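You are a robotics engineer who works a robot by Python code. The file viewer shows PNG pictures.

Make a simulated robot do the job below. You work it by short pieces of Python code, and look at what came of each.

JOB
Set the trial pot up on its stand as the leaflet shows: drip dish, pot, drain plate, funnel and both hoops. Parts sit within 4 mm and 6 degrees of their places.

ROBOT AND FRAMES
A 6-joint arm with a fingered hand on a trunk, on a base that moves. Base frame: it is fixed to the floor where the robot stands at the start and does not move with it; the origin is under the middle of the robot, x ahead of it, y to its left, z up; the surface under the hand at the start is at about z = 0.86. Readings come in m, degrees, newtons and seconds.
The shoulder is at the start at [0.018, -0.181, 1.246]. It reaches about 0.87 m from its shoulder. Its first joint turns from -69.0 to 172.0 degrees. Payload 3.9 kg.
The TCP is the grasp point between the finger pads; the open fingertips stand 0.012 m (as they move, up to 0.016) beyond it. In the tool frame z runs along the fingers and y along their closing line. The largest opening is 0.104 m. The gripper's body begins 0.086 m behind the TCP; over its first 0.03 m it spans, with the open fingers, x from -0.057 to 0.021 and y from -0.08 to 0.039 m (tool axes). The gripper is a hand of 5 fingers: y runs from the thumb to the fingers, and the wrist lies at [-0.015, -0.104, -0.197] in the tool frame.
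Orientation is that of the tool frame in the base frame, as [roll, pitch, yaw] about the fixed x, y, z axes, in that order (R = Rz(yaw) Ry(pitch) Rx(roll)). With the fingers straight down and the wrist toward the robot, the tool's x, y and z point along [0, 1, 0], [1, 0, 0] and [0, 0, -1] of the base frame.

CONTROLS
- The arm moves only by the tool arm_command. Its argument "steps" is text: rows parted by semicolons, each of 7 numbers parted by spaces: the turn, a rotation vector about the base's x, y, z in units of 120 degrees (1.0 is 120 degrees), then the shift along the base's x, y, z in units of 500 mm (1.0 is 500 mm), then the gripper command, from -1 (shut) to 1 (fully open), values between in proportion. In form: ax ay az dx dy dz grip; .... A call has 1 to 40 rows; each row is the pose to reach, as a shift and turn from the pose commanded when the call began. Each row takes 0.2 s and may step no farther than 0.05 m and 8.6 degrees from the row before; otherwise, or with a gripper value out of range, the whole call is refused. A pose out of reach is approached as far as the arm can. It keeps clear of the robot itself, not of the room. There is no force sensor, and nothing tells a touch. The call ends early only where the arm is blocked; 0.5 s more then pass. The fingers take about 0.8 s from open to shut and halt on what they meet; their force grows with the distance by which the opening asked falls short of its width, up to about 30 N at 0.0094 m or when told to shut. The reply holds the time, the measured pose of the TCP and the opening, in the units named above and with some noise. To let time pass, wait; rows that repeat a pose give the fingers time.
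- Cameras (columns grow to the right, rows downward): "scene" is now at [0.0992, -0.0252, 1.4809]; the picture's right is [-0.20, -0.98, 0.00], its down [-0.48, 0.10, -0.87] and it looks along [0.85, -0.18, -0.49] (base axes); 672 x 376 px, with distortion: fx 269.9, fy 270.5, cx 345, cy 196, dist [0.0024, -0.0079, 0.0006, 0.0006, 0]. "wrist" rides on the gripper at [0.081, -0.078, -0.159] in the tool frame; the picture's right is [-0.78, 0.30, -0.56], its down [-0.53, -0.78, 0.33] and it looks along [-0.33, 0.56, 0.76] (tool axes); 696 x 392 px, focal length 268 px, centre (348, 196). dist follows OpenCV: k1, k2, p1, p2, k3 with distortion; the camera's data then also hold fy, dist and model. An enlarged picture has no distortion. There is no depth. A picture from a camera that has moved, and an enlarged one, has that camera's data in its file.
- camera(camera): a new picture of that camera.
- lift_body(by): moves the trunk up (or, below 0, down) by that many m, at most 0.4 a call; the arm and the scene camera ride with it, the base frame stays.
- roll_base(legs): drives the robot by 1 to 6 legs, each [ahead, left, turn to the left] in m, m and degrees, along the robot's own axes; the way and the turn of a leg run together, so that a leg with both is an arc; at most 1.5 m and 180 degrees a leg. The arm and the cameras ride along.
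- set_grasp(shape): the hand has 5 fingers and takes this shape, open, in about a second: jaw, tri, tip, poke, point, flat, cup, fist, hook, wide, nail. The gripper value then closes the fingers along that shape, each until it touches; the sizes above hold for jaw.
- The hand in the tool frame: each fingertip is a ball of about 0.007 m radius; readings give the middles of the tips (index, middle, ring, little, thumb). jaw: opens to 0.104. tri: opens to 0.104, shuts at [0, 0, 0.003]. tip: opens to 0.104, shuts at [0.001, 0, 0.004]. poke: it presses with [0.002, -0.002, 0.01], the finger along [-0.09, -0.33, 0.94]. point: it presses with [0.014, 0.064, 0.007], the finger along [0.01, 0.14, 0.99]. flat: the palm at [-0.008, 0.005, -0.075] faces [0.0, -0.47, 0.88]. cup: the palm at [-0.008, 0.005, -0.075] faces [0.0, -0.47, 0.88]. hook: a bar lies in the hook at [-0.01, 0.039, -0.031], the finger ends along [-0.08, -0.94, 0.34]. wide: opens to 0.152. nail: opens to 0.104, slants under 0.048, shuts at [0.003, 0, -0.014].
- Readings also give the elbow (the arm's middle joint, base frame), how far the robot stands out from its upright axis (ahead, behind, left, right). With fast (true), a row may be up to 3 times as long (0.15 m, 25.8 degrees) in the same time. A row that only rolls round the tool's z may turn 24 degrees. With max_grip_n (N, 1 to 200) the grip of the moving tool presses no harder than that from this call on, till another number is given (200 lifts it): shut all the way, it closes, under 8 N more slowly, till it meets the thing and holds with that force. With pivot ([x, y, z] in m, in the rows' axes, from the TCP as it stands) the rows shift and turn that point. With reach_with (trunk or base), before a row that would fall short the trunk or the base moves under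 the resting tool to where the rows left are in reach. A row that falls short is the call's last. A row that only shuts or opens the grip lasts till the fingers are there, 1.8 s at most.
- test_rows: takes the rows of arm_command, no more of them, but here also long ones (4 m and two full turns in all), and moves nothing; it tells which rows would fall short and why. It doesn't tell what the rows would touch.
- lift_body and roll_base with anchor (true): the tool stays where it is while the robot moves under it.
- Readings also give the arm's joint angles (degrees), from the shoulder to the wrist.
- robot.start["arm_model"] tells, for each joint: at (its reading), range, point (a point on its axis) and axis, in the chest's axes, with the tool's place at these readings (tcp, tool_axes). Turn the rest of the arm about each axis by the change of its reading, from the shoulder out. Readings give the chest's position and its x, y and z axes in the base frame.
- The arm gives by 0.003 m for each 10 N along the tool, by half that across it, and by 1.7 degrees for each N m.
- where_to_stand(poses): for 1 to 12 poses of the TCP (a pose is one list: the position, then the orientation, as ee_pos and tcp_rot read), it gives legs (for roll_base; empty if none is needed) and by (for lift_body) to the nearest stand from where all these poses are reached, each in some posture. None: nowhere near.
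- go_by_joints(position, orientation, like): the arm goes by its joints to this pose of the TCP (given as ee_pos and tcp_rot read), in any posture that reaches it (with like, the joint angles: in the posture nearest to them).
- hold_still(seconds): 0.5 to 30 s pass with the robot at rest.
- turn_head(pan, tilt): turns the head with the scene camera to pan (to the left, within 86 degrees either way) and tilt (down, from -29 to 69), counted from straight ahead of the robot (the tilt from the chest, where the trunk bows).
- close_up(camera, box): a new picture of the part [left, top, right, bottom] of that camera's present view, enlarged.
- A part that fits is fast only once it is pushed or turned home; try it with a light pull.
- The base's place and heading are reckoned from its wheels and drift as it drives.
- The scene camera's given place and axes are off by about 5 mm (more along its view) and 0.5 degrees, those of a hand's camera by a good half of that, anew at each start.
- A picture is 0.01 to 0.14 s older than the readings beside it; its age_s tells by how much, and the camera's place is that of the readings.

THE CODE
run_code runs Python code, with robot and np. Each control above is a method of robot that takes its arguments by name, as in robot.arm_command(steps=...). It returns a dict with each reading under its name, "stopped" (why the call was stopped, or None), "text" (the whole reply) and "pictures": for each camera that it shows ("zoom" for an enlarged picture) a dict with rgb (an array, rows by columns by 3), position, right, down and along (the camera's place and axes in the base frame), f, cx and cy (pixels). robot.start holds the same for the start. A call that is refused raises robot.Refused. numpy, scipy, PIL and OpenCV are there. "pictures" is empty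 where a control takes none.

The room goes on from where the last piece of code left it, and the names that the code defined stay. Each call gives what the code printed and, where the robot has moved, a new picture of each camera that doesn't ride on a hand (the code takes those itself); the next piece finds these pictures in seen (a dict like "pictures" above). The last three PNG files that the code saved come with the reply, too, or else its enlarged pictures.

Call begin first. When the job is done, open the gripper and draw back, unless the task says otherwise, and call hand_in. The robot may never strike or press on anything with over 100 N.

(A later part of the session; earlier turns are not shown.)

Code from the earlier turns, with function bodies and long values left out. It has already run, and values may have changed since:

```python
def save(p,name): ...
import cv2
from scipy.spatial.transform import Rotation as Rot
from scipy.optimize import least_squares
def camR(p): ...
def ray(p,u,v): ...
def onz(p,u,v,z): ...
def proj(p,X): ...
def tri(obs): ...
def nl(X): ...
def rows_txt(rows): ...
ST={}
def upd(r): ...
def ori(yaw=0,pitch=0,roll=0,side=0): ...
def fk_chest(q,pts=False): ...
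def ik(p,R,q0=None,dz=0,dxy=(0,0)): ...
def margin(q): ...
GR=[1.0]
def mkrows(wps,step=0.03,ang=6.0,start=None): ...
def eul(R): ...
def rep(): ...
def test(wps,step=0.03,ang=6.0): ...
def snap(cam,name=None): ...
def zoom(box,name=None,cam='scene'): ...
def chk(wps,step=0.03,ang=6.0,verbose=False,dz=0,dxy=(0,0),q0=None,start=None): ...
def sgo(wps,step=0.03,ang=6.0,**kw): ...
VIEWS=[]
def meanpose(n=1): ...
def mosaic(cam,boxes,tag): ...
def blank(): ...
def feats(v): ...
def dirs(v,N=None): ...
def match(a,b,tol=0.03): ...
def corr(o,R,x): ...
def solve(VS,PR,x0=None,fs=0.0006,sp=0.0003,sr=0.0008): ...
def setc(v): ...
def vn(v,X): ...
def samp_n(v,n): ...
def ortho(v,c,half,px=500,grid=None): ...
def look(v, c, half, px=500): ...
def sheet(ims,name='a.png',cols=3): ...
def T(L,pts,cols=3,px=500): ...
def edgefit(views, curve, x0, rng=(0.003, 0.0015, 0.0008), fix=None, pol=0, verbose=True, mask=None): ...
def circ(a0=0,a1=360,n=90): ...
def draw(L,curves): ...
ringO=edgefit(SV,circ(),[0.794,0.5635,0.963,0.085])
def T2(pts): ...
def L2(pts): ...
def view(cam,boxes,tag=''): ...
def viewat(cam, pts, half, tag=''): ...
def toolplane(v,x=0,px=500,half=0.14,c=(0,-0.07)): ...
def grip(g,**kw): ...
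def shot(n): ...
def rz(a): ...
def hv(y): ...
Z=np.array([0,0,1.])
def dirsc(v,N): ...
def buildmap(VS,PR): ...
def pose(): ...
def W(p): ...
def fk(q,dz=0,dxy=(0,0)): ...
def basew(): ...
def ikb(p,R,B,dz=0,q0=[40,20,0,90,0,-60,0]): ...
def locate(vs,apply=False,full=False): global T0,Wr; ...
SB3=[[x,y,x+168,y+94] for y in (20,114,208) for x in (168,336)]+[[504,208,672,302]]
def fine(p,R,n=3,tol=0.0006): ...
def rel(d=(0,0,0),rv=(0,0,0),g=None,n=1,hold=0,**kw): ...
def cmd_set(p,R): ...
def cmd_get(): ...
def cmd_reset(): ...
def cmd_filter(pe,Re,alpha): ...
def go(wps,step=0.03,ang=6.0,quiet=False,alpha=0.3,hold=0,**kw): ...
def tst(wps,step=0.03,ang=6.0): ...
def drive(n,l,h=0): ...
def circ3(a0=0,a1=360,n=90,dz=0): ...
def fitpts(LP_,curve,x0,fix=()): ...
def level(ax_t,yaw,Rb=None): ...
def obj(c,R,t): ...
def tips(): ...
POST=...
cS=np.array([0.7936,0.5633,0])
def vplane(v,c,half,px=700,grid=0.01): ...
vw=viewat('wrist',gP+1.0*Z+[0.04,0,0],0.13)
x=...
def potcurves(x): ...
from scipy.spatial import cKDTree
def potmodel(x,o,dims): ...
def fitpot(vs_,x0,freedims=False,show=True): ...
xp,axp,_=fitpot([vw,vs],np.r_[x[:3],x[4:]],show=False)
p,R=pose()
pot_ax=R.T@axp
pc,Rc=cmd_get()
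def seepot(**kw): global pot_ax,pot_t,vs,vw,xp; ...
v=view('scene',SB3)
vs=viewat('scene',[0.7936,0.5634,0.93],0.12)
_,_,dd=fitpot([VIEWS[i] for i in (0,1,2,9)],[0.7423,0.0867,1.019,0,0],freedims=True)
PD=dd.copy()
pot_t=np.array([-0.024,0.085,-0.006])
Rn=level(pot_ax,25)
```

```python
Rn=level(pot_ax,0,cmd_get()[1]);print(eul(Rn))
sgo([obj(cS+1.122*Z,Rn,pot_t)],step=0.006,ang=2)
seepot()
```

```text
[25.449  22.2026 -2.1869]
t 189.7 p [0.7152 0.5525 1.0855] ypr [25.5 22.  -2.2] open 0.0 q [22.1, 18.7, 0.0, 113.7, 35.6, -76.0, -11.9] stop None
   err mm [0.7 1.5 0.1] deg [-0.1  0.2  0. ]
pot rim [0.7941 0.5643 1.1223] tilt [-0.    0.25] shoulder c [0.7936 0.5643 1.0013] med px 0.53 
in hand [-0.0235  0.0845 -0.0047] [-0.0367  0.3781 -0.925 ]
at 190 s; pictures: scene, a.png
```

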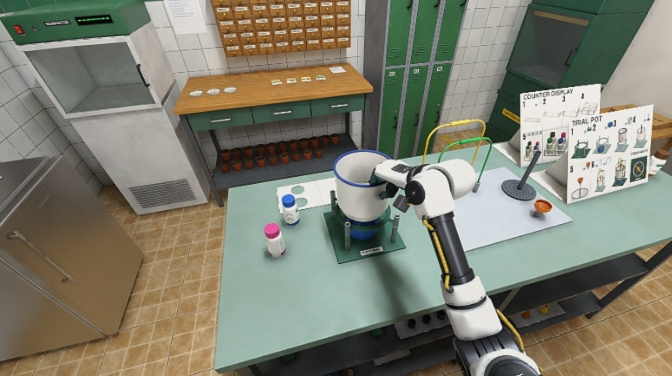

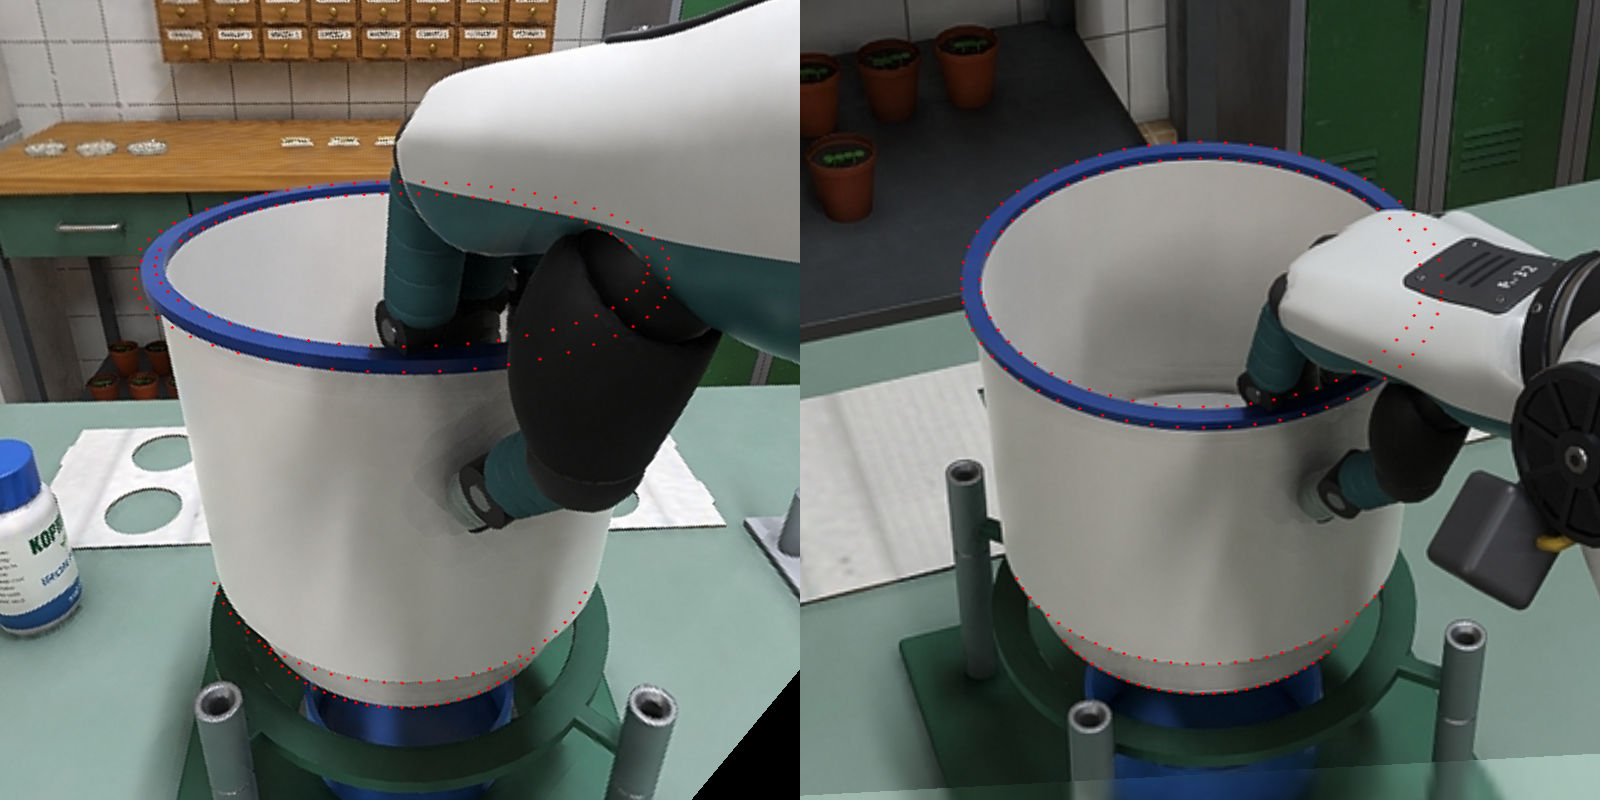

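```python
vw_=viewat('wrist',[POST['FL'],POST['FR']],0.03);vs_=viewat('scene',[POST['FL'],POST['FR'],POST['BL']],0.03)
for v in (vw_,vs_):
    for k in ('FL','FR'):
        x=edgefit([v],circ(n=40),[*POST[k],0.008],rng=(0.002,0.001),fix=[2,3],verbose=False);print(v['cam'],k,((x[:3]-POST[k])*1e3).round(1))
sheet([draw([look(v,POST[k],0.02,350)],[circ(n=30)([*POST[k],0.008])[0]])[0] for v in (vw_,vs_) for k in ('FL','FR')],cols=4)
_=fitpot([vs],xp,show=False);_=fitpot([vw],xp,show=False)
```

```text
wrist FL [-0.  -2.4  0. ]
wrist FR [ 0.4 -1.8  0. ]
scene FL [-0.  0.  0.]
scene FR [0.2 1.  0. ]
pot rim [0.7937 0.5642 1.1223] tilt [ 0.21 -0.03] shoulder c [0.7937 0.5647 1.0014] med px 0.37 
pot rim [0.7938 0.5616 1.1225] tilt [0.13 0.01] shoulder c [0.7938 0.5619 1.0015] med px 0.37
at 190 s; pictures: a.png
```

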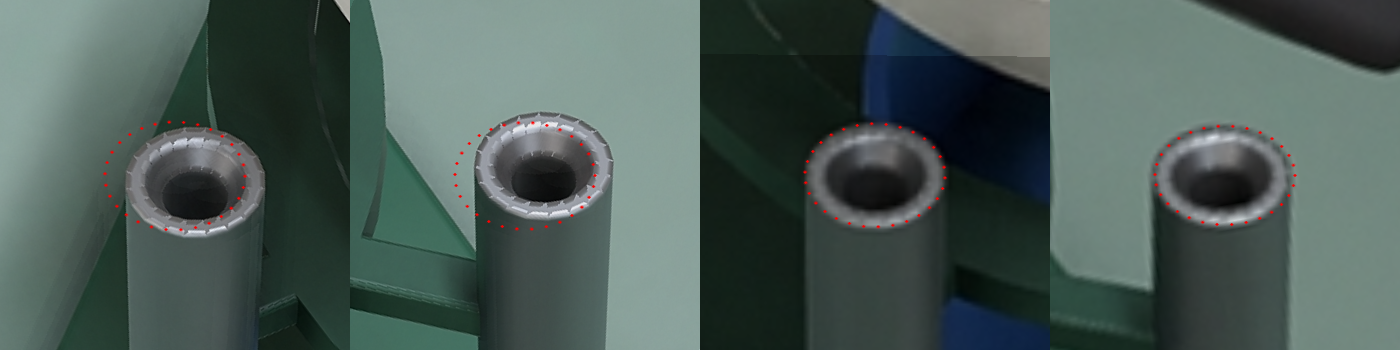

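```python
pc,Rc=cmd_get();p,R=pose()
sgo([(p+[0,-0.0008,-0.034],Rc)],step=0.005,alpha=0.3)
def seepot1():
    global xp,vs
    vs=viewat('scene',cS+1.02*Z,0.15);xp,_,_=fitpot([vs],[*(cS+xp[2]*Z),0,0])
xp[2]=1.088;seepot1()
```

```text
t 191.5 p [0.7146 0.5504 1.0525] ypr [25.5 22.  -2.2] open 0.0 q [18.7, 18.2, 0.0, 111.8, 35.5, -71.3, -14.3] stop None
   err mm [-0.6 -1.4  1. ] deg [-0.   0.1  0. ]
pot rim [0.7916 0.5629 1.0897] tilt [ 0.3  -0.05] shoulder c [0.7917 0.5636 0.9688] med px 0.44
at 192 s; pictures: scene, a.png
```

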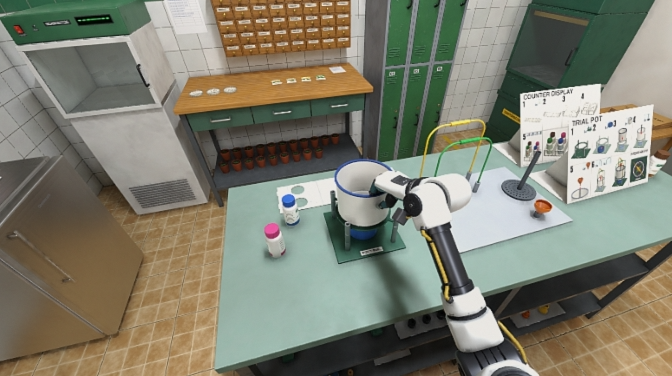

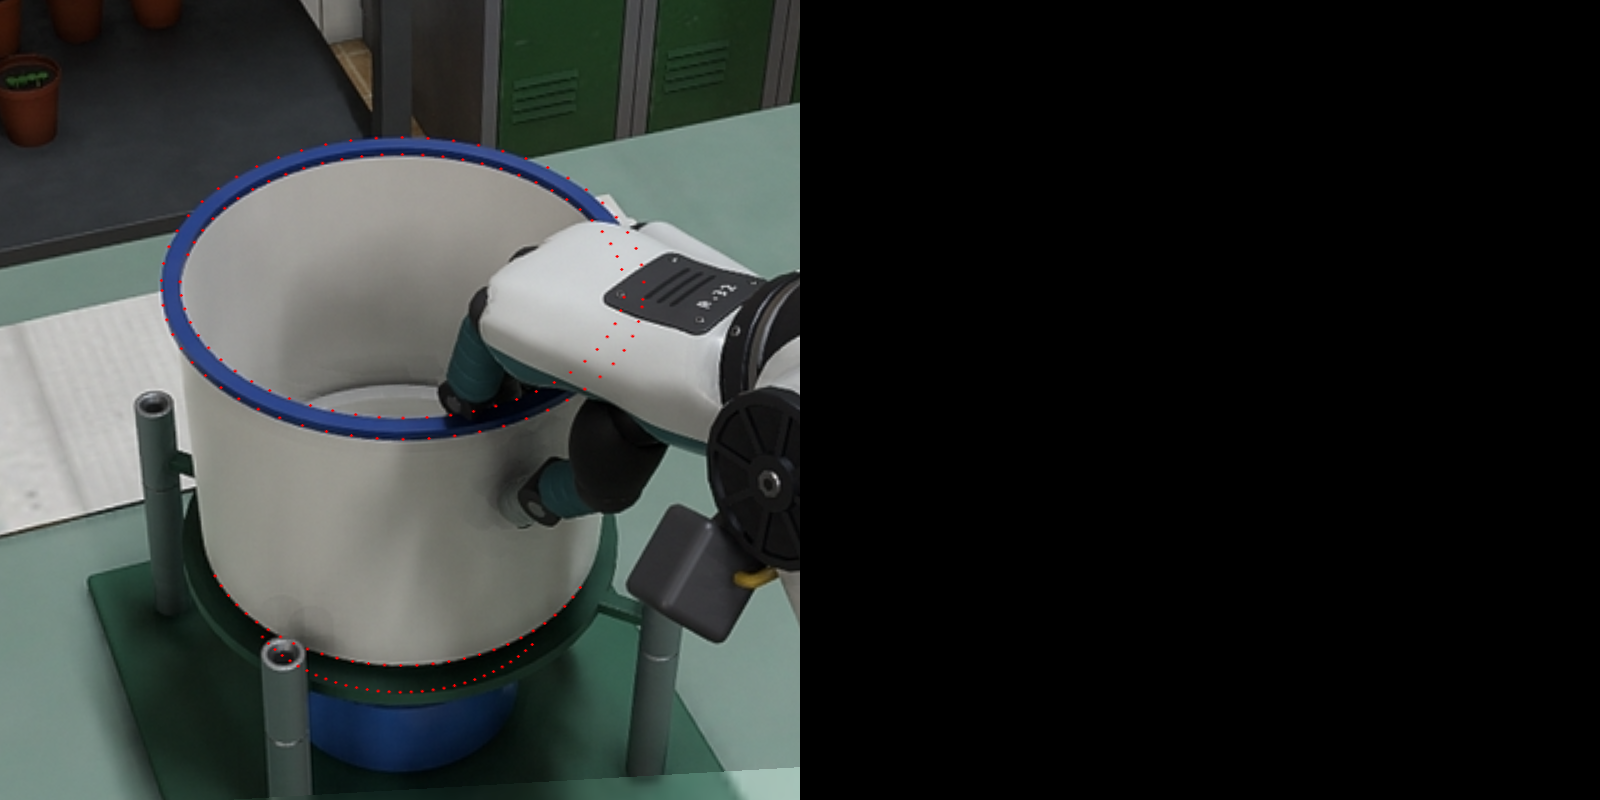

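```python
pc,Rc=cmd_get()
sgo([(pc+[0.001,0,-0.008],Rc)],step=0.003,alpha=0)
xp[2]=1.082;seepot1()
pc,Rc=cmd_get()
sgo([(pc+[0,0,-0.003],Rc)],step=0.003,alpha=0)
seepot1();print(ST['fingertips'])
```

```text
t 192.5 p [0.7151 0.5523 1.0428] ypr [25.5 22.  -2.2] open 0.0 q [18.3, 17.9, 0.0, 111.0, 35.3, -70.3, -15.1] stop None
   err mm [-0.9  0.9 -1. ] deg [-0.   0.1  0. ]
pot rim [0.7927 0.5632 1.0821] tilt [ 0.29 -0.06] shoulder c [0.7929 0.5638 0.9612] med px 0.51 
t 193.1 p [0.7142 0.5509 1.0445] ypr [25.6 22.4 -2.4] open 0.0 q [17.9, 17.8, 0.0, 111.2, 35.2, -69.9, -15.1] stop None
   err mm [-1.8 -0.5  3.7] deg [-0.  -0.3  0. ]
pot rim [0.7917 0.5633 1.0828] tilt [ 0.34 -0.84] shoulder c [0.7934 0.564  0.9618] med px 0.44 
[[0.0048, 0.0074, 0.0039], [-0.011, 0.0056, 0.0041], [-0.0274, 0.004, 0.0001], [-0.0424, 0.0114, -0.013], [0.0011, -0.0071, 0.0026]]
at 193 s; pictures: scene, a.png
```

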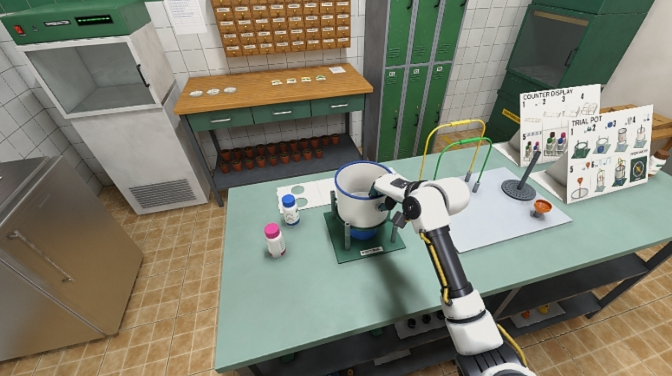

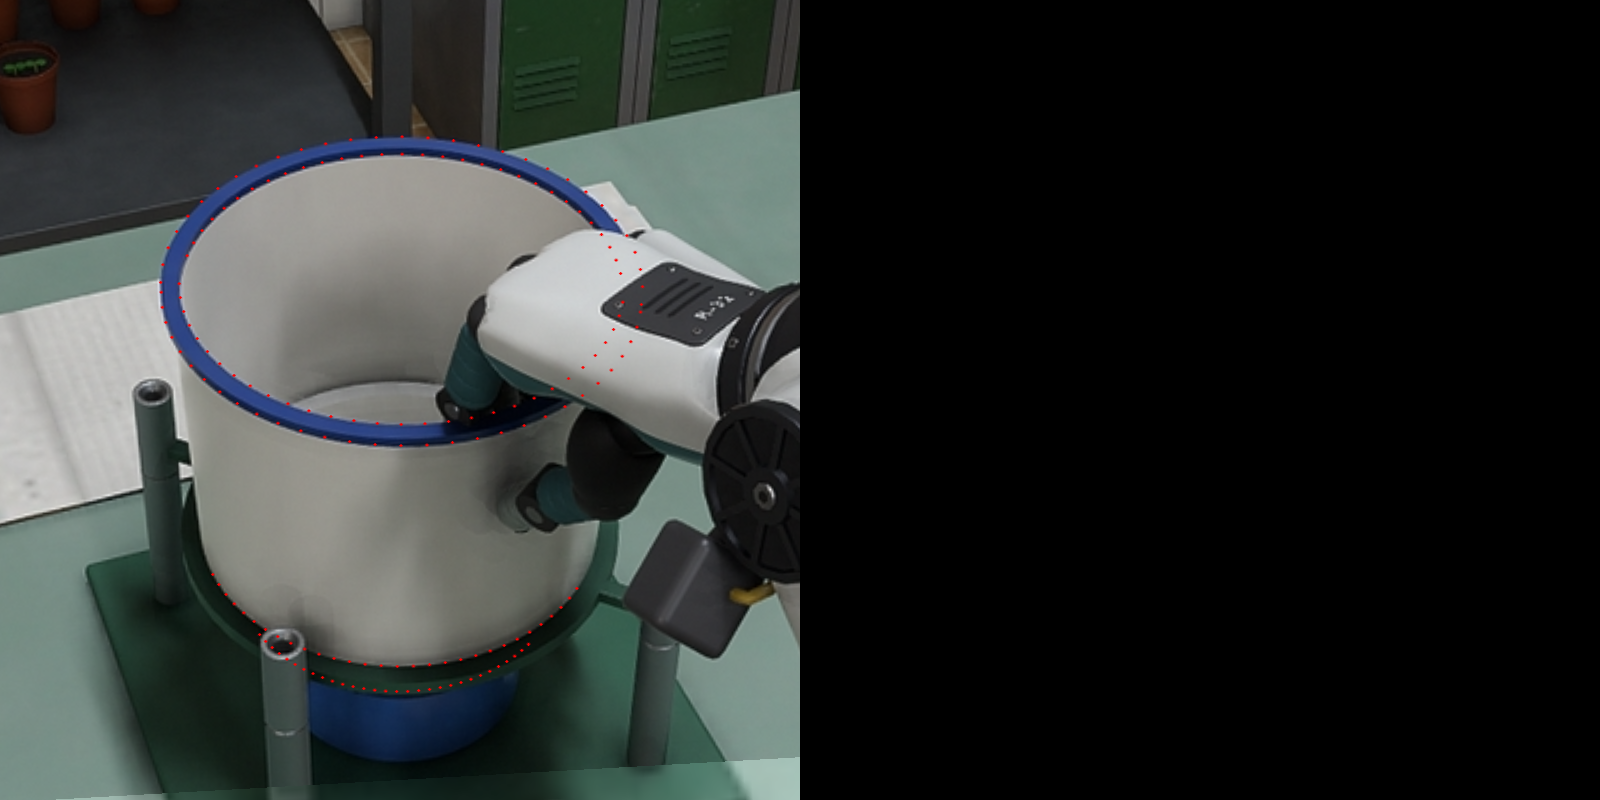

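```python
rel(g=-0.7,n=1);rel(g=0.1);print(ST['fingertips']);rep();cmd_reset()
pc,Rc=cmd_get()
sgo([(pc+[0.002,0,0.04],Rc),(pc+[0.0,0,0.09],Rc)],step=0.01)
sgo([((0.76,0.49,1.22),ori(20,5),1)]);upd(robot.hold_still(seconds=0.5))
vs=viewat('scene',cS+1.02*Z,0.15);vw=viewat('wrist',cS+1.02*Z,0.15)
_=fitpot([vs],[*(cS+1.082*Z),0,0],show=False);xp,_,_=fitpot([vw,vs],[*(cS+1.082*Z),0,0])
```

```text
[[0.0056, 0.0364, 0.0035], [-0.0114, 0.0348, 0.0041], [-0.0267, 0.0359, -0.0002], [-0.0425, 0.0381, -0.0119], [-0.0007, -0.0375, 0.0028]]
t 195.2 p [0.7143 0.5518 1.0423] ypr [25.5 22.4 -2.3] open 0.0566 q [17.8, 17.8, 0.0, 111.0, 35.3, -69.6, -15.2] stop None
t 198.0 p [0.7158 0.5527 1.1306] ypr [25.5 22.4 -2.3] open 0.0569 q [27.3, 19.7, 0.0, 115.8, 36.7, -81.9, -8.6] stop None
   err mm [ 1.5  0.9 -1.7] deg [-0. -0.  0.]
t 199.3 p [0.7616 0.4919 1.2185] ypr [19.9  4.8  0.4] open 0.1011 q [57.6, 17.3, 0.0, 88.6, 30.7, -105.6, -11.4] stop None
   err mm [ 1.6  1.9 -1.5] deg [ 0.3  0.3 -0. ]
pot rim [0.8018 0.561  1.0749] tilt [-0.17 -0.65] shoulder c [0.8032 0.5606 0.9539] med px 0.55 
pot rim [0.794  0.5619 1.0804] tilt [-0.29  0.22] shoulder c [0.7936 0.5612 0.9595] med px 0.73
at 200 s; pictures: scene, a.png
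```

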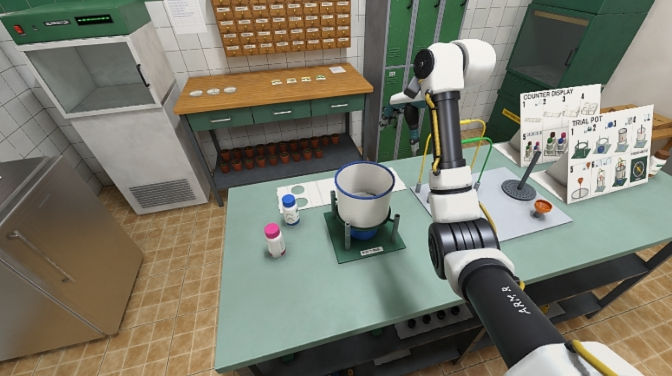

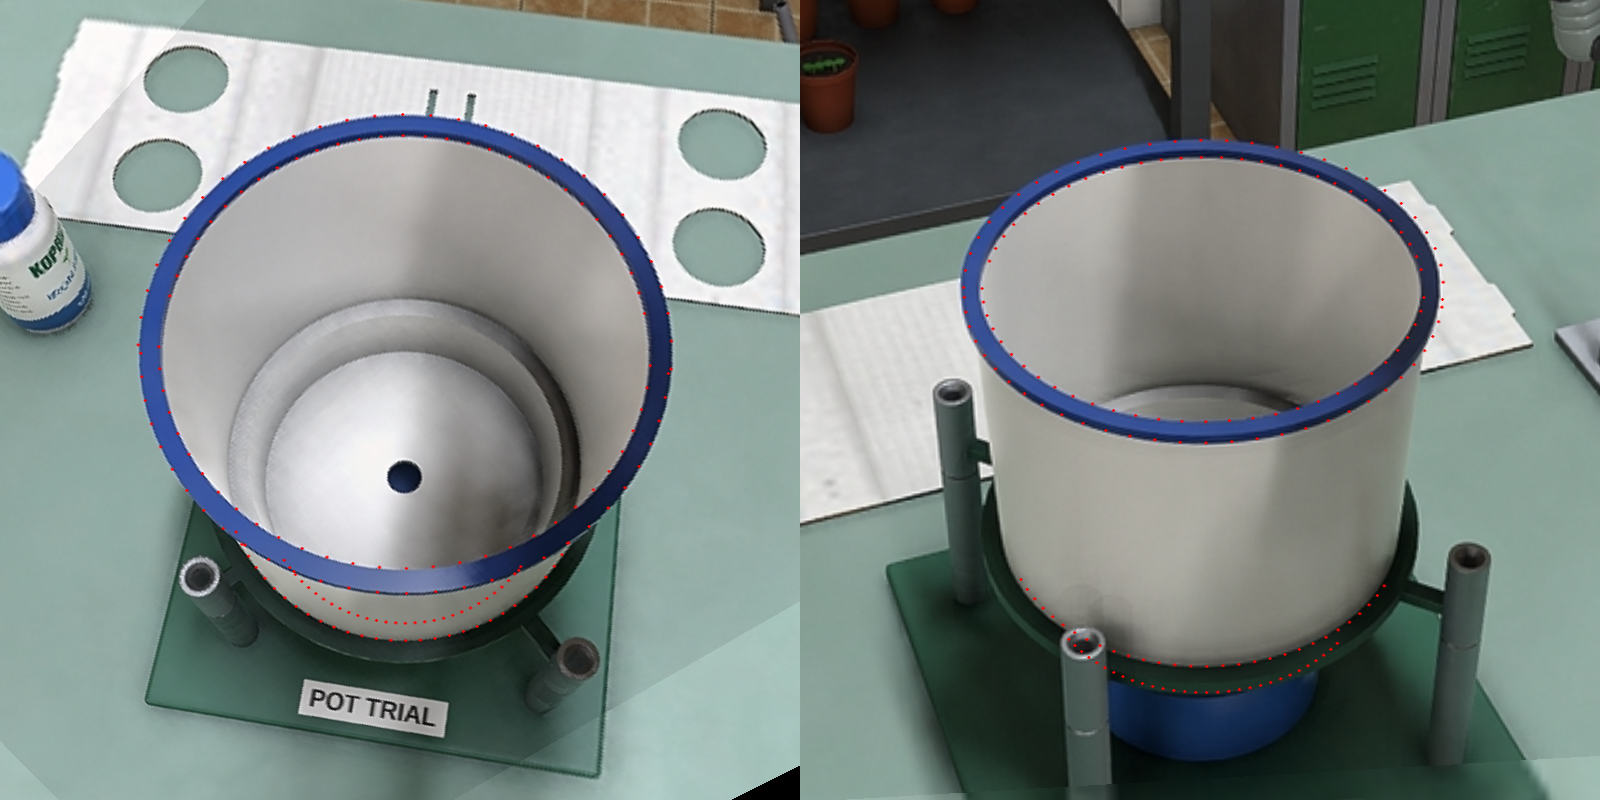

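```python
def postoff(v,keys=('FL','FR')):
    o=[]
    for k in keys:
        x=edgefit([v],circ(n=40),[*POST[k],0.008],rng=(0.003,0.002,0.001),fix=[2,3],verbose=False);o.append(x[:3]-POST[k]);print(v['cam'],k,(o[-1]*1e3).round(1))
    return np.mean(o,0)
postoff(vw);postoff(vs,('FL','FR','BL'))
for v in (vw,vs):
    x=edgefit([v],circ(-100,100,60),[*cS[:2],1.082,0.0854],fix=[2,3],rng=(0.003,0.0015,0.0008))
PVi=[VIEWS[i] for i in (1,2,3,9)]
sheet([ortho(VIEWS[2],(0.7423,0.0867,z),0.08,500,0.01) for z in (0.870,0.897,0.904)]+[ortho(VIEWS[2],(0.8215,-0.072,0.873),0.08,500,0.01),vplane(VIEWS[1],(0.8215,-0.072,0.95),0.11,500),vplane(VIEWS[8],(0.6907,-0.0376,0.90),0.04,500)])
```

```text
wrist FL [-0.3 -2.4  0. ]
wrist FR [ 0.3 -1.8  0. ]
scene FL [-0.6  0.   0. ]
scene FR [-0.2  0.3  0. ]
scene BL [-0.6 -0.1  0. ]
[0.7921 0.5612 1.082  0.0854] [(60, 0.19)]
[0.7922 0.5637 1.082  0.0854] [(60, 0.23)]
at 200 s; pictures: a.png
```

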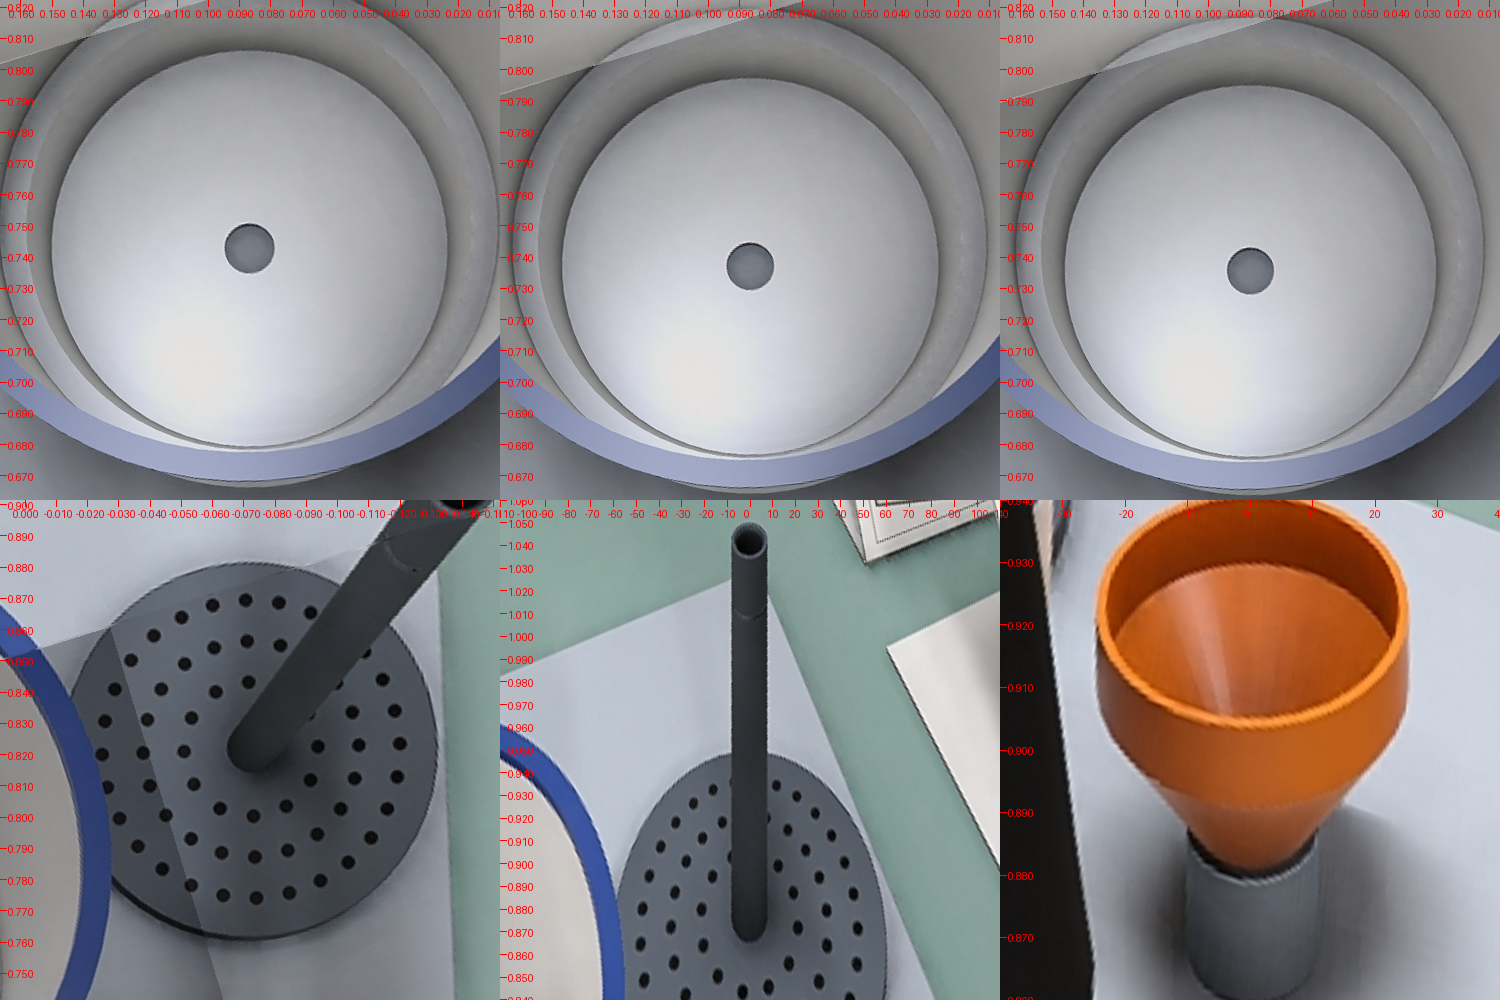

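```python
print(ST['trunk travel left (down, up)'])
for B,p,R in [((0.152,0.30,0),(0.8215,-0.072,1.027),ori(0,0)),((0.152,0.22,0),(0.8215,-0.072,1.027),ori(0,0)),((0.152,0.22,0),(0.8215,-0.072,1.1),ori(0,0)),((0.152,0.22,0),(0.78,-0.02,1.26),ori(0,0)),((0.152,0.22,0),(0.78,-0.02,1.15),ori(0,0)),((0.152,0.79,0),(0.7936,0.5633,1.26),ori(0,0)),((0.152,0.79,0),(0.7936,0.5633,1.26),ori(20,0)),((0.152,0.79,0),(0.7936,0.5633,1.09),ori(20,0)),((0.152,0.79,0),(0.7936,0.5633,1.26),ori(20,5))]:
    q,e=ikb(p,R,B);print(B,p,q.round(0),round(e,4))
sgo([((0.73,0.53,1.22),ori(0,8))])
drive(0.152,0.22)
upd(robot.turn_head(pan=0,tilt=42))
v=view('scene',SB3);locate([v],apply=True);print(basew());rep();blank()
```

```text
[-0.43, 0.027]
(0.152, 0.3, 0) (0.8215, -0.072, 1.027) [ 52.  16.   0.  57.  16. -73.  -9.] 0.0
(0.152, 0.22, 0) (0.8215, -0.072, 1.027) [ 49.   7.   0.  65.   7. -76.  -3.] 0.0
(0.152, 0.22, 0) (0.8215, -0.072, 1.1) [ 55.   7.   0.  68.   7. -85.  -3.] 0.0
(0.152, 0.22, 0) (0.78, -0.02, 1.26) [  67.    1.    0.   79.    1. -109.   -0.] 0.0
(0.152, 0.22, 0) (0.78, -0.02, 1.15) [ 52.   1.   0.  84.   2. -99.  -0.] 0.0
(0.152, 0.79, 0) (0.7936, 0.5633, 1.26) [  68.   -0.    0.   75.   -0. -106.    0.] 0.0
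(0.152, 0.79, 0) (0.7936, 0.5633, 1.26) [  70.    4.    0.   73.   16. -107.  -14.] 0.0
(0.152, 0.79, 0) (0.7936, 0.5633, 1.09) [ 50.   4.   0.  78.  16. -92. -17.] 0.0
(0.152, 0.79, 0) (0.7936, 0.5633, 1.26) [  66.    5.    0.   79.   19. -105.  -13.] 0.0
t 201.1 p [0.7301 0.5298 1.2201] ypr [-0.1  7.9 -0.1] open 0.1014 q [51.0, 5.9, 0.0, 103.3, 5.7, -109.2, 1.5] stop None
   err mm [ 0.1 -0.2  0.1] deg [-0.1  0.1 -0.1]
base [0.1517 0.217  0.3612] None
locate: n 250 inl 178 near inl 61 med near mrad 0.41 shift mm [ 2.29 -1.35] deg -0.079 
[0.1499 0.2175 0.4401]
t 207.4 p [ 0.7322 -0.0371  1.2213] ypr [ 0.4  7.8 -0.1] open 0.1014 q [51.1, 5.8, 0.0, 103.3, 5.6, -109.3, 1.4] stop None
at 207 s; pictures: scene, a.png
```

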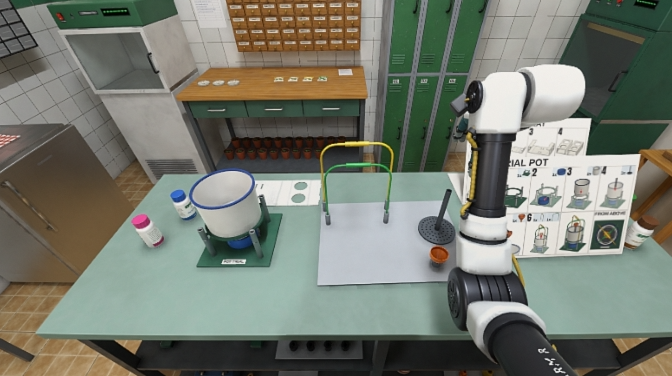

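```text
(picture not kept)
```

```python
s0=dict(VIEWS[0]['full']);s0['position']=VIEWS[0]['oc'];s0['right'],s0['down'],s0['along']=VIEWS[0]['Rc'].T
def onl(p,u,v,l):
    o,d=ray(p,u,v);return o+d*(l-o[1])/d[1]
b1=onz(s0,563,237,0.86);print('front leaflet',b1,onl(s0,584,127,b1[1]));b2=onz(s0,526,182,0.86);print('back leaflet',b2,onl(s0,536,87,b2[1]))
tube=np.array([0.8221,-0.0722,1.0411])
upd(robot.set_grasp(shape='tri'));GR[0]=1
sgo([((0.79,-0.055,1.12),ori(0,0),-0.1)]);upd(robot.hold_still(seconds=0.5))
vw=viewat('wrist',[tube,tube-0.17*Z],0.035);vs=viewat('scene',tube,0.05)
xt=edgefit([vw],circ(n=40),[*tube,0.008],rng=(0.003,0.0015,0.0008),fix=[2,3])
xt2=edgefit([vw,VIEWS[0],VIEWS[1],VIEWS[2]],circ(-100,100,n=40),[*tube,0.008],rng=(0.002,0.001))
sheet(draw([look(vw,tube,0.03,500),look(vs,tube,0.05,500)],[circ(n=30)(xt)[0]])+[ortho(vw,tube,0.015,500,0.005)])
```

```text
front leaflet [ 0.7179 -0.1971  0.86  ] [ 0.8647 -0.1971  1.1184]
back leaflet [ 0.9547 -0.206   0.86  ] [ 1.1251 -0.206   1.1178]
t 209.6 p [ 0.7892 -0.055   1.1203] ypr [0.5 0.2 0.4] open 0.0512 q [50.5, 7.0, 0.0, 81.3, 6.8, -94.4, -0.8] stop None
   err mm [-0.8 -0.   0.3] deg [ 0.4 -0.2  0.5]
[ 0.821  -0.0721  1.0411  0.008 ] [(40, 0.05)]
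[ 0.8201 -0.0713  1.043   0.008 ] [(39, 0.06), (39, 0.11), (40, 0.46), (40, 0.09)]
at 210 s; pictures: scene, a.png
```

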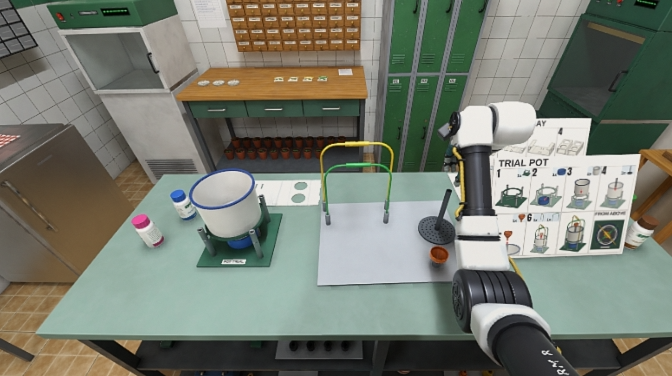

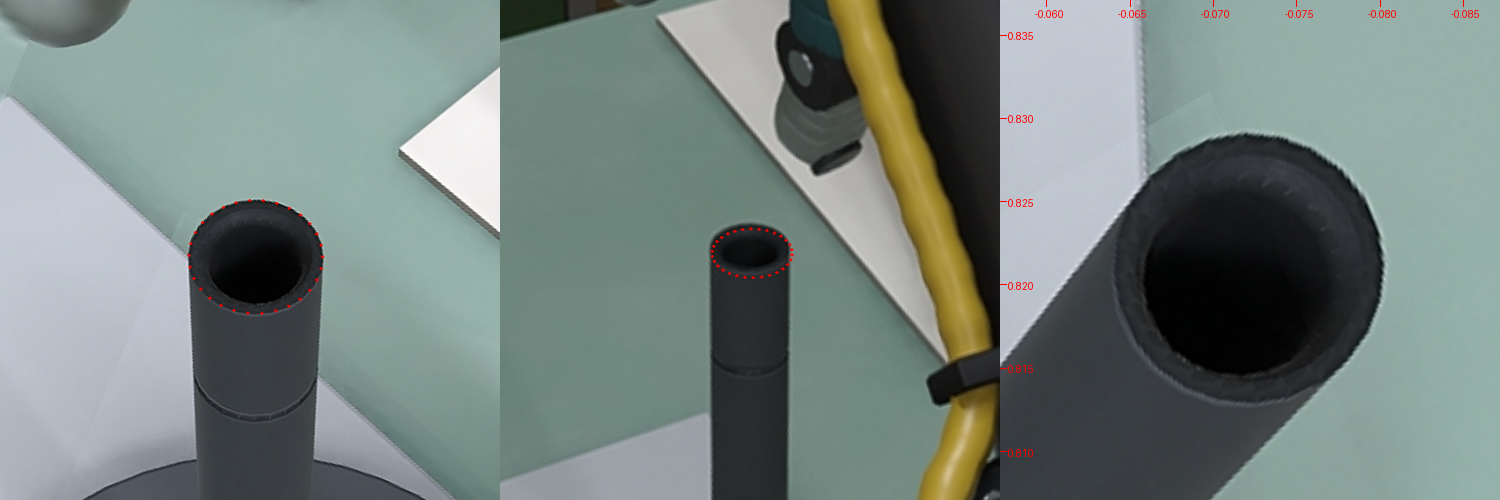

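```python
tube=np.array([0.8208,-0.0719,1.042]);RU=ori(0,0)
sgo([(tube+[-0.001,0,0.03],RU)],step=0.02)
sgo([(tube+[-0.001,0,-0.018],RU)],step=0.01);print(tips())
grip(-0.55,max_grip_n=20);print(ST['opening'],ST['fingertips']);grip(-1);print(ST['opening'],ST['fingertips']);rep()
pc,Rc=cmd_get();p_grasp=pose()[0]
sgo([(pc+0.03*Z,Rc)],step=0.005);upd(robot.hold_still(seconds=1));print(ST['fingertips'])
p,R=pose();cpl=np.array([0.8215,-0.072,0.872])+p-p_grasp
vw=viewat('wrist',[p,cpl],0.08);vs=viewat('scene',[(p+cpl)/2],0.13)
sheet(draw([look(vw,(p+cpl)/2+0.03*Z,0.12,700),look(vs,(p+cpl)/2,0.13,700)],[circ()([*cpl,0.06])[0]]),cols=2)
```

```text
t 211.2 p [ 0.8218 -0.0738  1.0725] ypr [-0.1 -0.1  0. ] open 0.0458 q [51.9, 8.2, 0.0, 68.1, 7.5, -83.0, -2.5] stop None
   err mm [ 2.  -1.9  0.5] deg [ 0.   0.1 -0.1]
t 212.5 p [ 0.8208 -0.0718  1.0218] ypr [-0.1  0.   0. ] open 0.0458 q [47.8, 7.6, 0.0, 66.1, 7.1, -76.9, -2.5] stop None
   err mm [ 1.   0.1 -2.2] deg [-0.  -0.  -0.1]
[[ 0.8507 -0.063   1.0179]
 [ 0.8513 -0.0806  1.0184]
 [ 0.814  -0.0963  1.0769]
 [ 0.8124 -0.1074  1.0829]
 [ 0.7896 -0.072   1.0185]]
0.0221 [[0.0086, 0.0159, 0.0022], [-0.009, 0.0172, 0.0026], [-0.024, -0.0062, -0.056], [-0.036, -0.0081, -0.0623], [0.0002, -0.0164, 0.0018]]
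0.0065 [[0.0093, 0.0109, 0.0047], [-0.0092, 0.0122, 0.0041], [-0.0238, -0.0073, -0.0606], [-0.0361, -0.0088, -0.0657], [0.0006, -0.0083, 0.0029]]
t 215.2 p [ 0.8208 -0.072   1.0222] ypr [ 0.   0.1 -0. ] open 0.0065 q [47.7, 7.6, 0.0, 66.2, 7.1, -76.8, -2.5] stop None
t 216.9 p [ 0.8188 -0.0716  1.0544] ypr [ 0. -0. -0.] open 0.0058 q [49.7, 7.8, 0.0, 68.5, 7.2, -81.1, -2.3] stop None
   err mm [-1.3  0.3  1.1] deg [ 0.  -0.   0.1]
[[0.0104, 0.0127, 0.0041], [-0.0081, 0.0083, 0.003], [-0.0246, -0.0043, -0.0659], [-0.0368, -0.0049, -0.0711], [0.0029, -0.0084, 0.0019]]
at 218 s; pictures: scene, a.png
```

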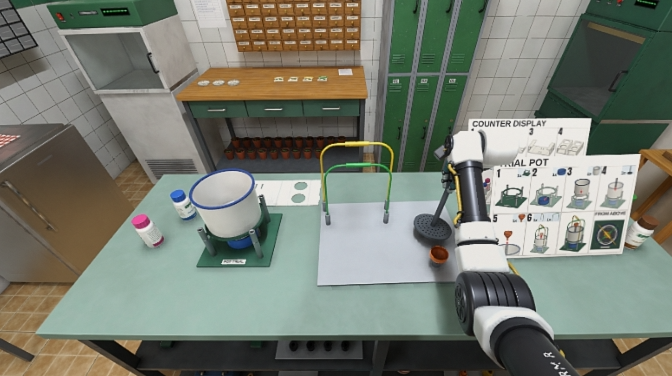

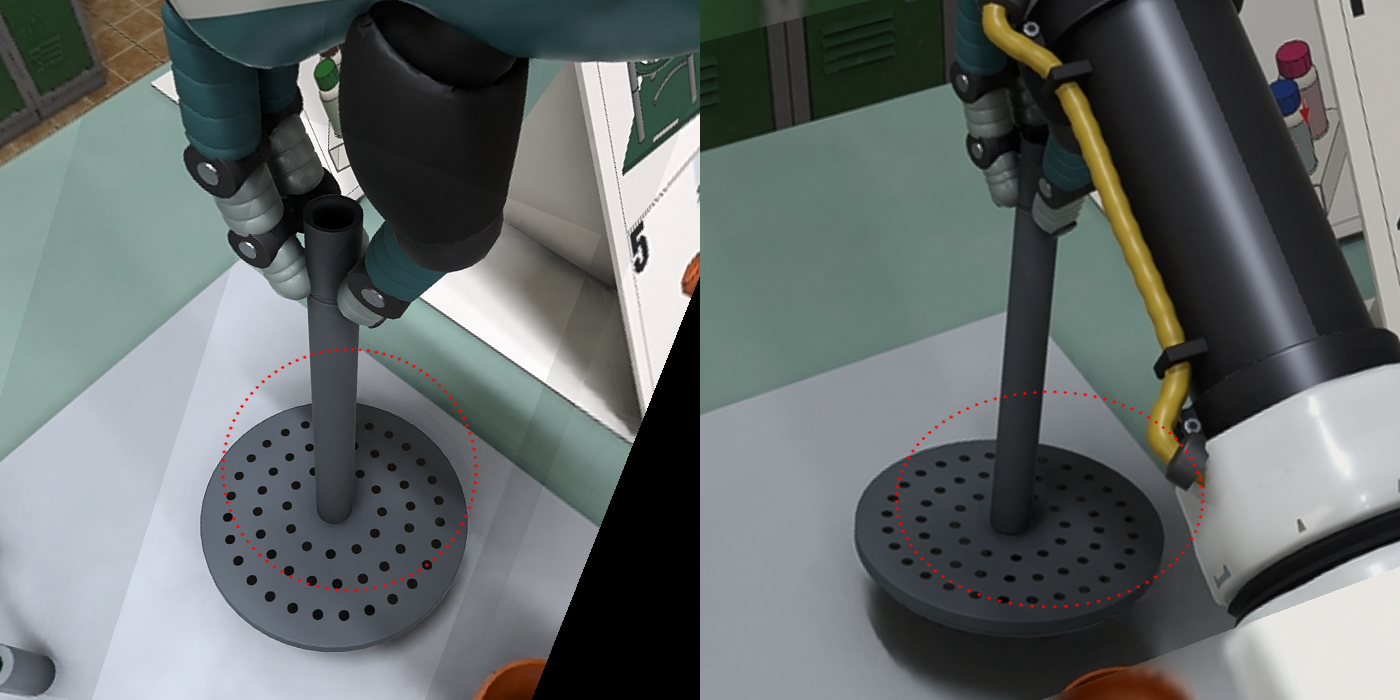

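```python
lw,ls=look(vw,(p+cpl)/2+0.03*Z,0.12,700),look(vs,(p+cpl)/2,0.13,700)
def T7(pts): return T([lw,ls],pts,2,700)
top=T7([(333,213),(1037,137)]);bot=T7([(334,510),(1010,523)]);ax=(top-bot)/np.linalg.norm(top-bot);print(ax,np.linalg.norm(top-bot))
def platecurve(x,o=None):
    Rm=Rot.from_rotvec([x[3],x[4],0]).as_matrix();a=np.radians(np.linspace(0,360,90,endpoint=False));b=a[::3]
    P=np.vstack([np.c_[0.06*np.cos(a),0.06*np.sin(a),0*a],np.c_[0.008*np.cos(b),0.008*np.sin(b),x[5]+0*b]]);Tn=np.vstack([np.c_[-np.sin(a),np.cos(a),0*a],np.c_[-np.sin(b),np.cos(b),0*b]])
    return x[:3]+P@Rm.T,Tn@Rm.T
x=fitpts([(lw,[(201,520),(220,462),(270,415),(400,418),(450,468),(467,530),(445,598),(390,636),(330,645),(270,632),(220,585)]),(ls,[(155,515),(180,472),(240,445),(360,448),(430,480),(463,535),(430,595),(350,622),(270,615),(190,572)])],circ3(n=720),[*bot,0.06,-ax[1],ax[0]],fix=[3])
print(np.degrees(x[4:]))
sheet(draw([lw,ls],[circ3()(x)[0],[top,bot]]),cols=2)
```

```text
[ 0.8258 -0.071   1.0732] [1.3 1.3]
[ 0.8062 -0.048   0.9105] [0.4 0.4]
[ 0.1188 -0.1393  0.9831] 0.16555731560016862
fitpts [ 0.8065 -0.049   0.9088  0.06    0.1787  0.1104] rms px 1.72
[10.2393  6.3229]
at 218 s; pictures: a.png
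```

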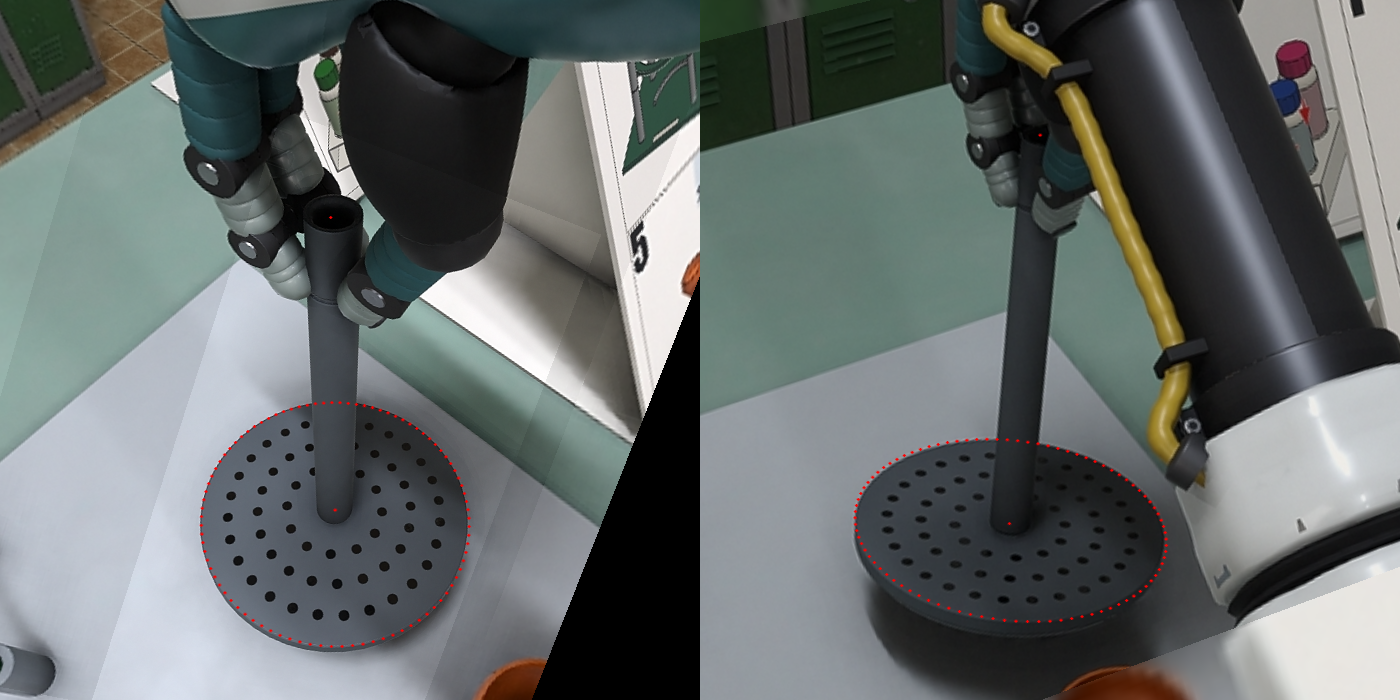

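```python
p,R=pose();pl_t=R.T@(np.array([0.8063,-0.0485,0.9095])-p);pl_ax=R.T@ax;print(pl_t,pl_ax)
def seeplate(cams=('wrist','scene'),show=True):
    global pl_t,pl_ax,vw,vs,xl
    p,R=pose();c=p+R@pl_t;a=R@pl_ax
    vw=viewat('wrist',[p,c],0.075);vs=viewat('scene',[(p+c)/2],0.13)
    V=[v for v in (vw,vs) if v['cam'] in cams]
    xl=edgefit(V,platecurve,[*c,-a[1],a[0],0.165],rng=(0.008,0.005,0.003,0.0015,0.001),fix=[5])
    a=Rot.from_rotvec([xl[3],xl[4],0]).as_matrix()[:,2];pl_t=R.T@(xl[:3]-p);pl_ax=R.T@a;print('tilt',np.degrees(xl[3:5]),'in hand',pl_t,pl_ax,ST['fingertips'])
    if show: sheet(draw([look(vw,(p+c)/2+0.03*Z,0.12,700),look(vs,(p+c)/2,0.13,700)],[platecurve(xl)[0]]),cols=2)
Rn=level(pl_ax,0);print(eul(Rn))
sgo([(p+0.02*Z,Rn),obj((0.78,-0.03,1.0),Rn,pl_t)],step=0.008,ang=1.5);upd(robot.hold_still(seconds=1))
seeplate()
```

```text
[ 0.0232 -0.0128  0.1449] [-0.1393  0.1187 -0.9831]
[ 0.4815  6.8197 -8.0674]
t 222.5 p [ 0.7769 -0.0312  1.1466] ypr [ 0.2  6.9 -8.2] open 0.0058 q [47.0, -0.5, 0.0, 91.2, -7.3, -93.7, -5.2] stop None
   err mm [ 1.6  1.5 -0.6] deg [-0.1 -0.1 -0.3]
[ 0.775  -0.032   1.0002  0.0079  0.0489  0.165 ] [(110, 0.17), (59, 0.25)]
tilt [0.4499 2.8006] in hand [ 0.0199 -0.0196  0.1434] [-0.1479  0.169  -0.9745] [[0.0084, 0.0112, 0.0041], [-0.0089, 0.0089, 0.0034], [-0.0246, -0.0043, -0.0659], [-0.0368, -0.0049, -0.0711], [-0.0013, -0.0082, 0.0019]]
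at 223 s; pictures: scene, a.png
```

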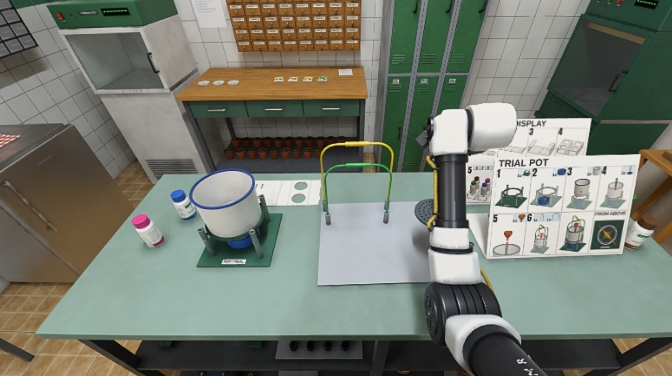

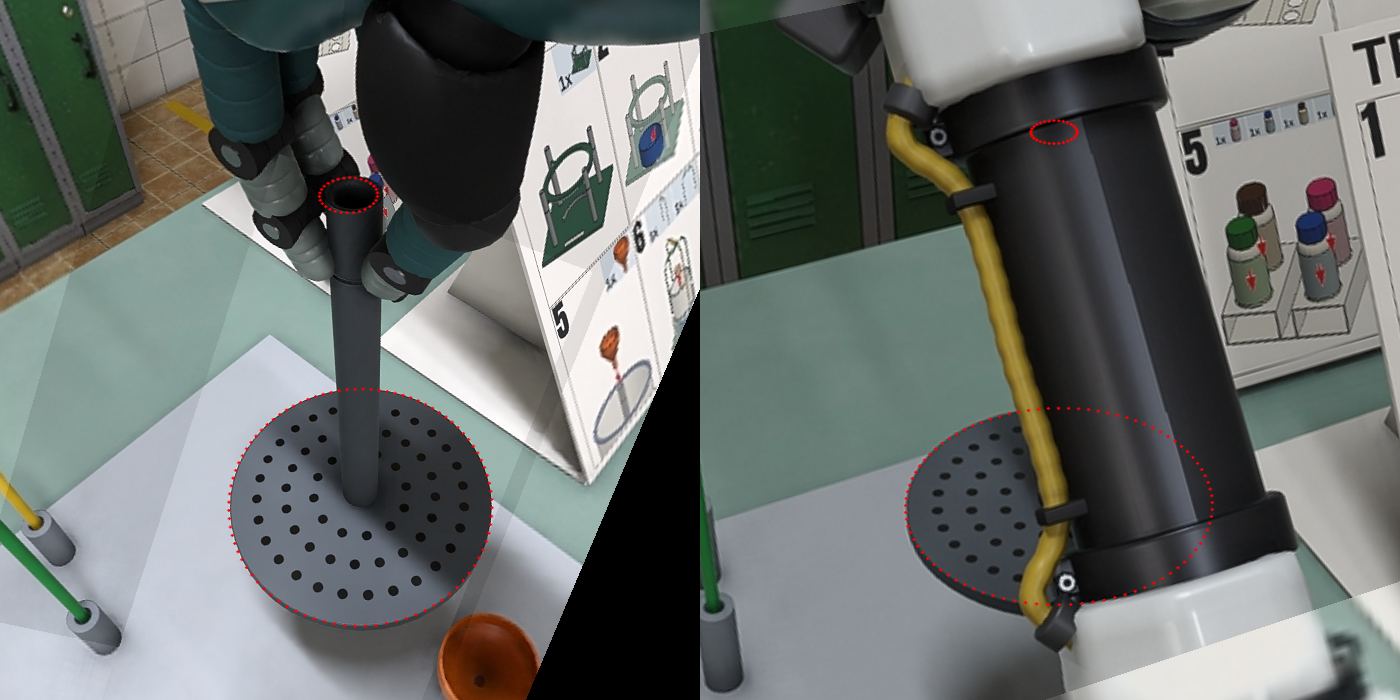

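```python
Rn=level(pl_ax,5);print(eul(Rn))
sgo([obj((0.745,-0.06,1.135),Rn,pl_t)],step=0.01,ang=1.5)
drive(0.152,0.79)
upd(robot.turn_head(pan=-15,tilt=42))
v=view('scene',SB3);locate([v],apply=True);print(basew());rep()
seeplate()
```

```text
[ 5.7356  9.7283 -8.6277]
t 226.9 p [ 0.7395 -0.0619  1.2808] ypr [ 5.9  9.9 -8.6] open 0.0049 q [59.5, 6.7, 0.0, 99.4, 3.7, -111.1, -8.9] stop None
   err mm [-0.2 -3.1 -0.2] deg [ 0.  -0.2  0.2]
base [0.1496 0.8027 0.3401] None
locate: n 122 inl 64 near inl 9 med near mrad 0.57 shift mm [-2.55  3.75] deg -0.069 
[0.1519 0.7981 0.4091]
t 232.6 p [0.7401 0.513  1.281 ] ypr [ 5.5  9.9 -8.6] open 0.0005 q [59.4, 6.8, 0.0, 99.4, 3.8, -111.1, -8.8] stop None
[ 0.7449  0.5107  1.1382 -0.0189  0.0425  0.165 ] [(44, 0.51), (40, 0.46)]
tilt [-1.0857  2.4335] in hand [ 0.0185 -0.0201  0.1402] [-0.1319  0.215  -0.9677] [[0.0109, 0.0075, 0.0035], [-0.0097, 0.0078, 0.0032], [-0.0246, -0.0043, -0.0659], [-0.0368, -0.0049, -0.0711], [-0.0089, 0.0028, -0.0017]]
at 233 s; pictures: scene, a.png
```

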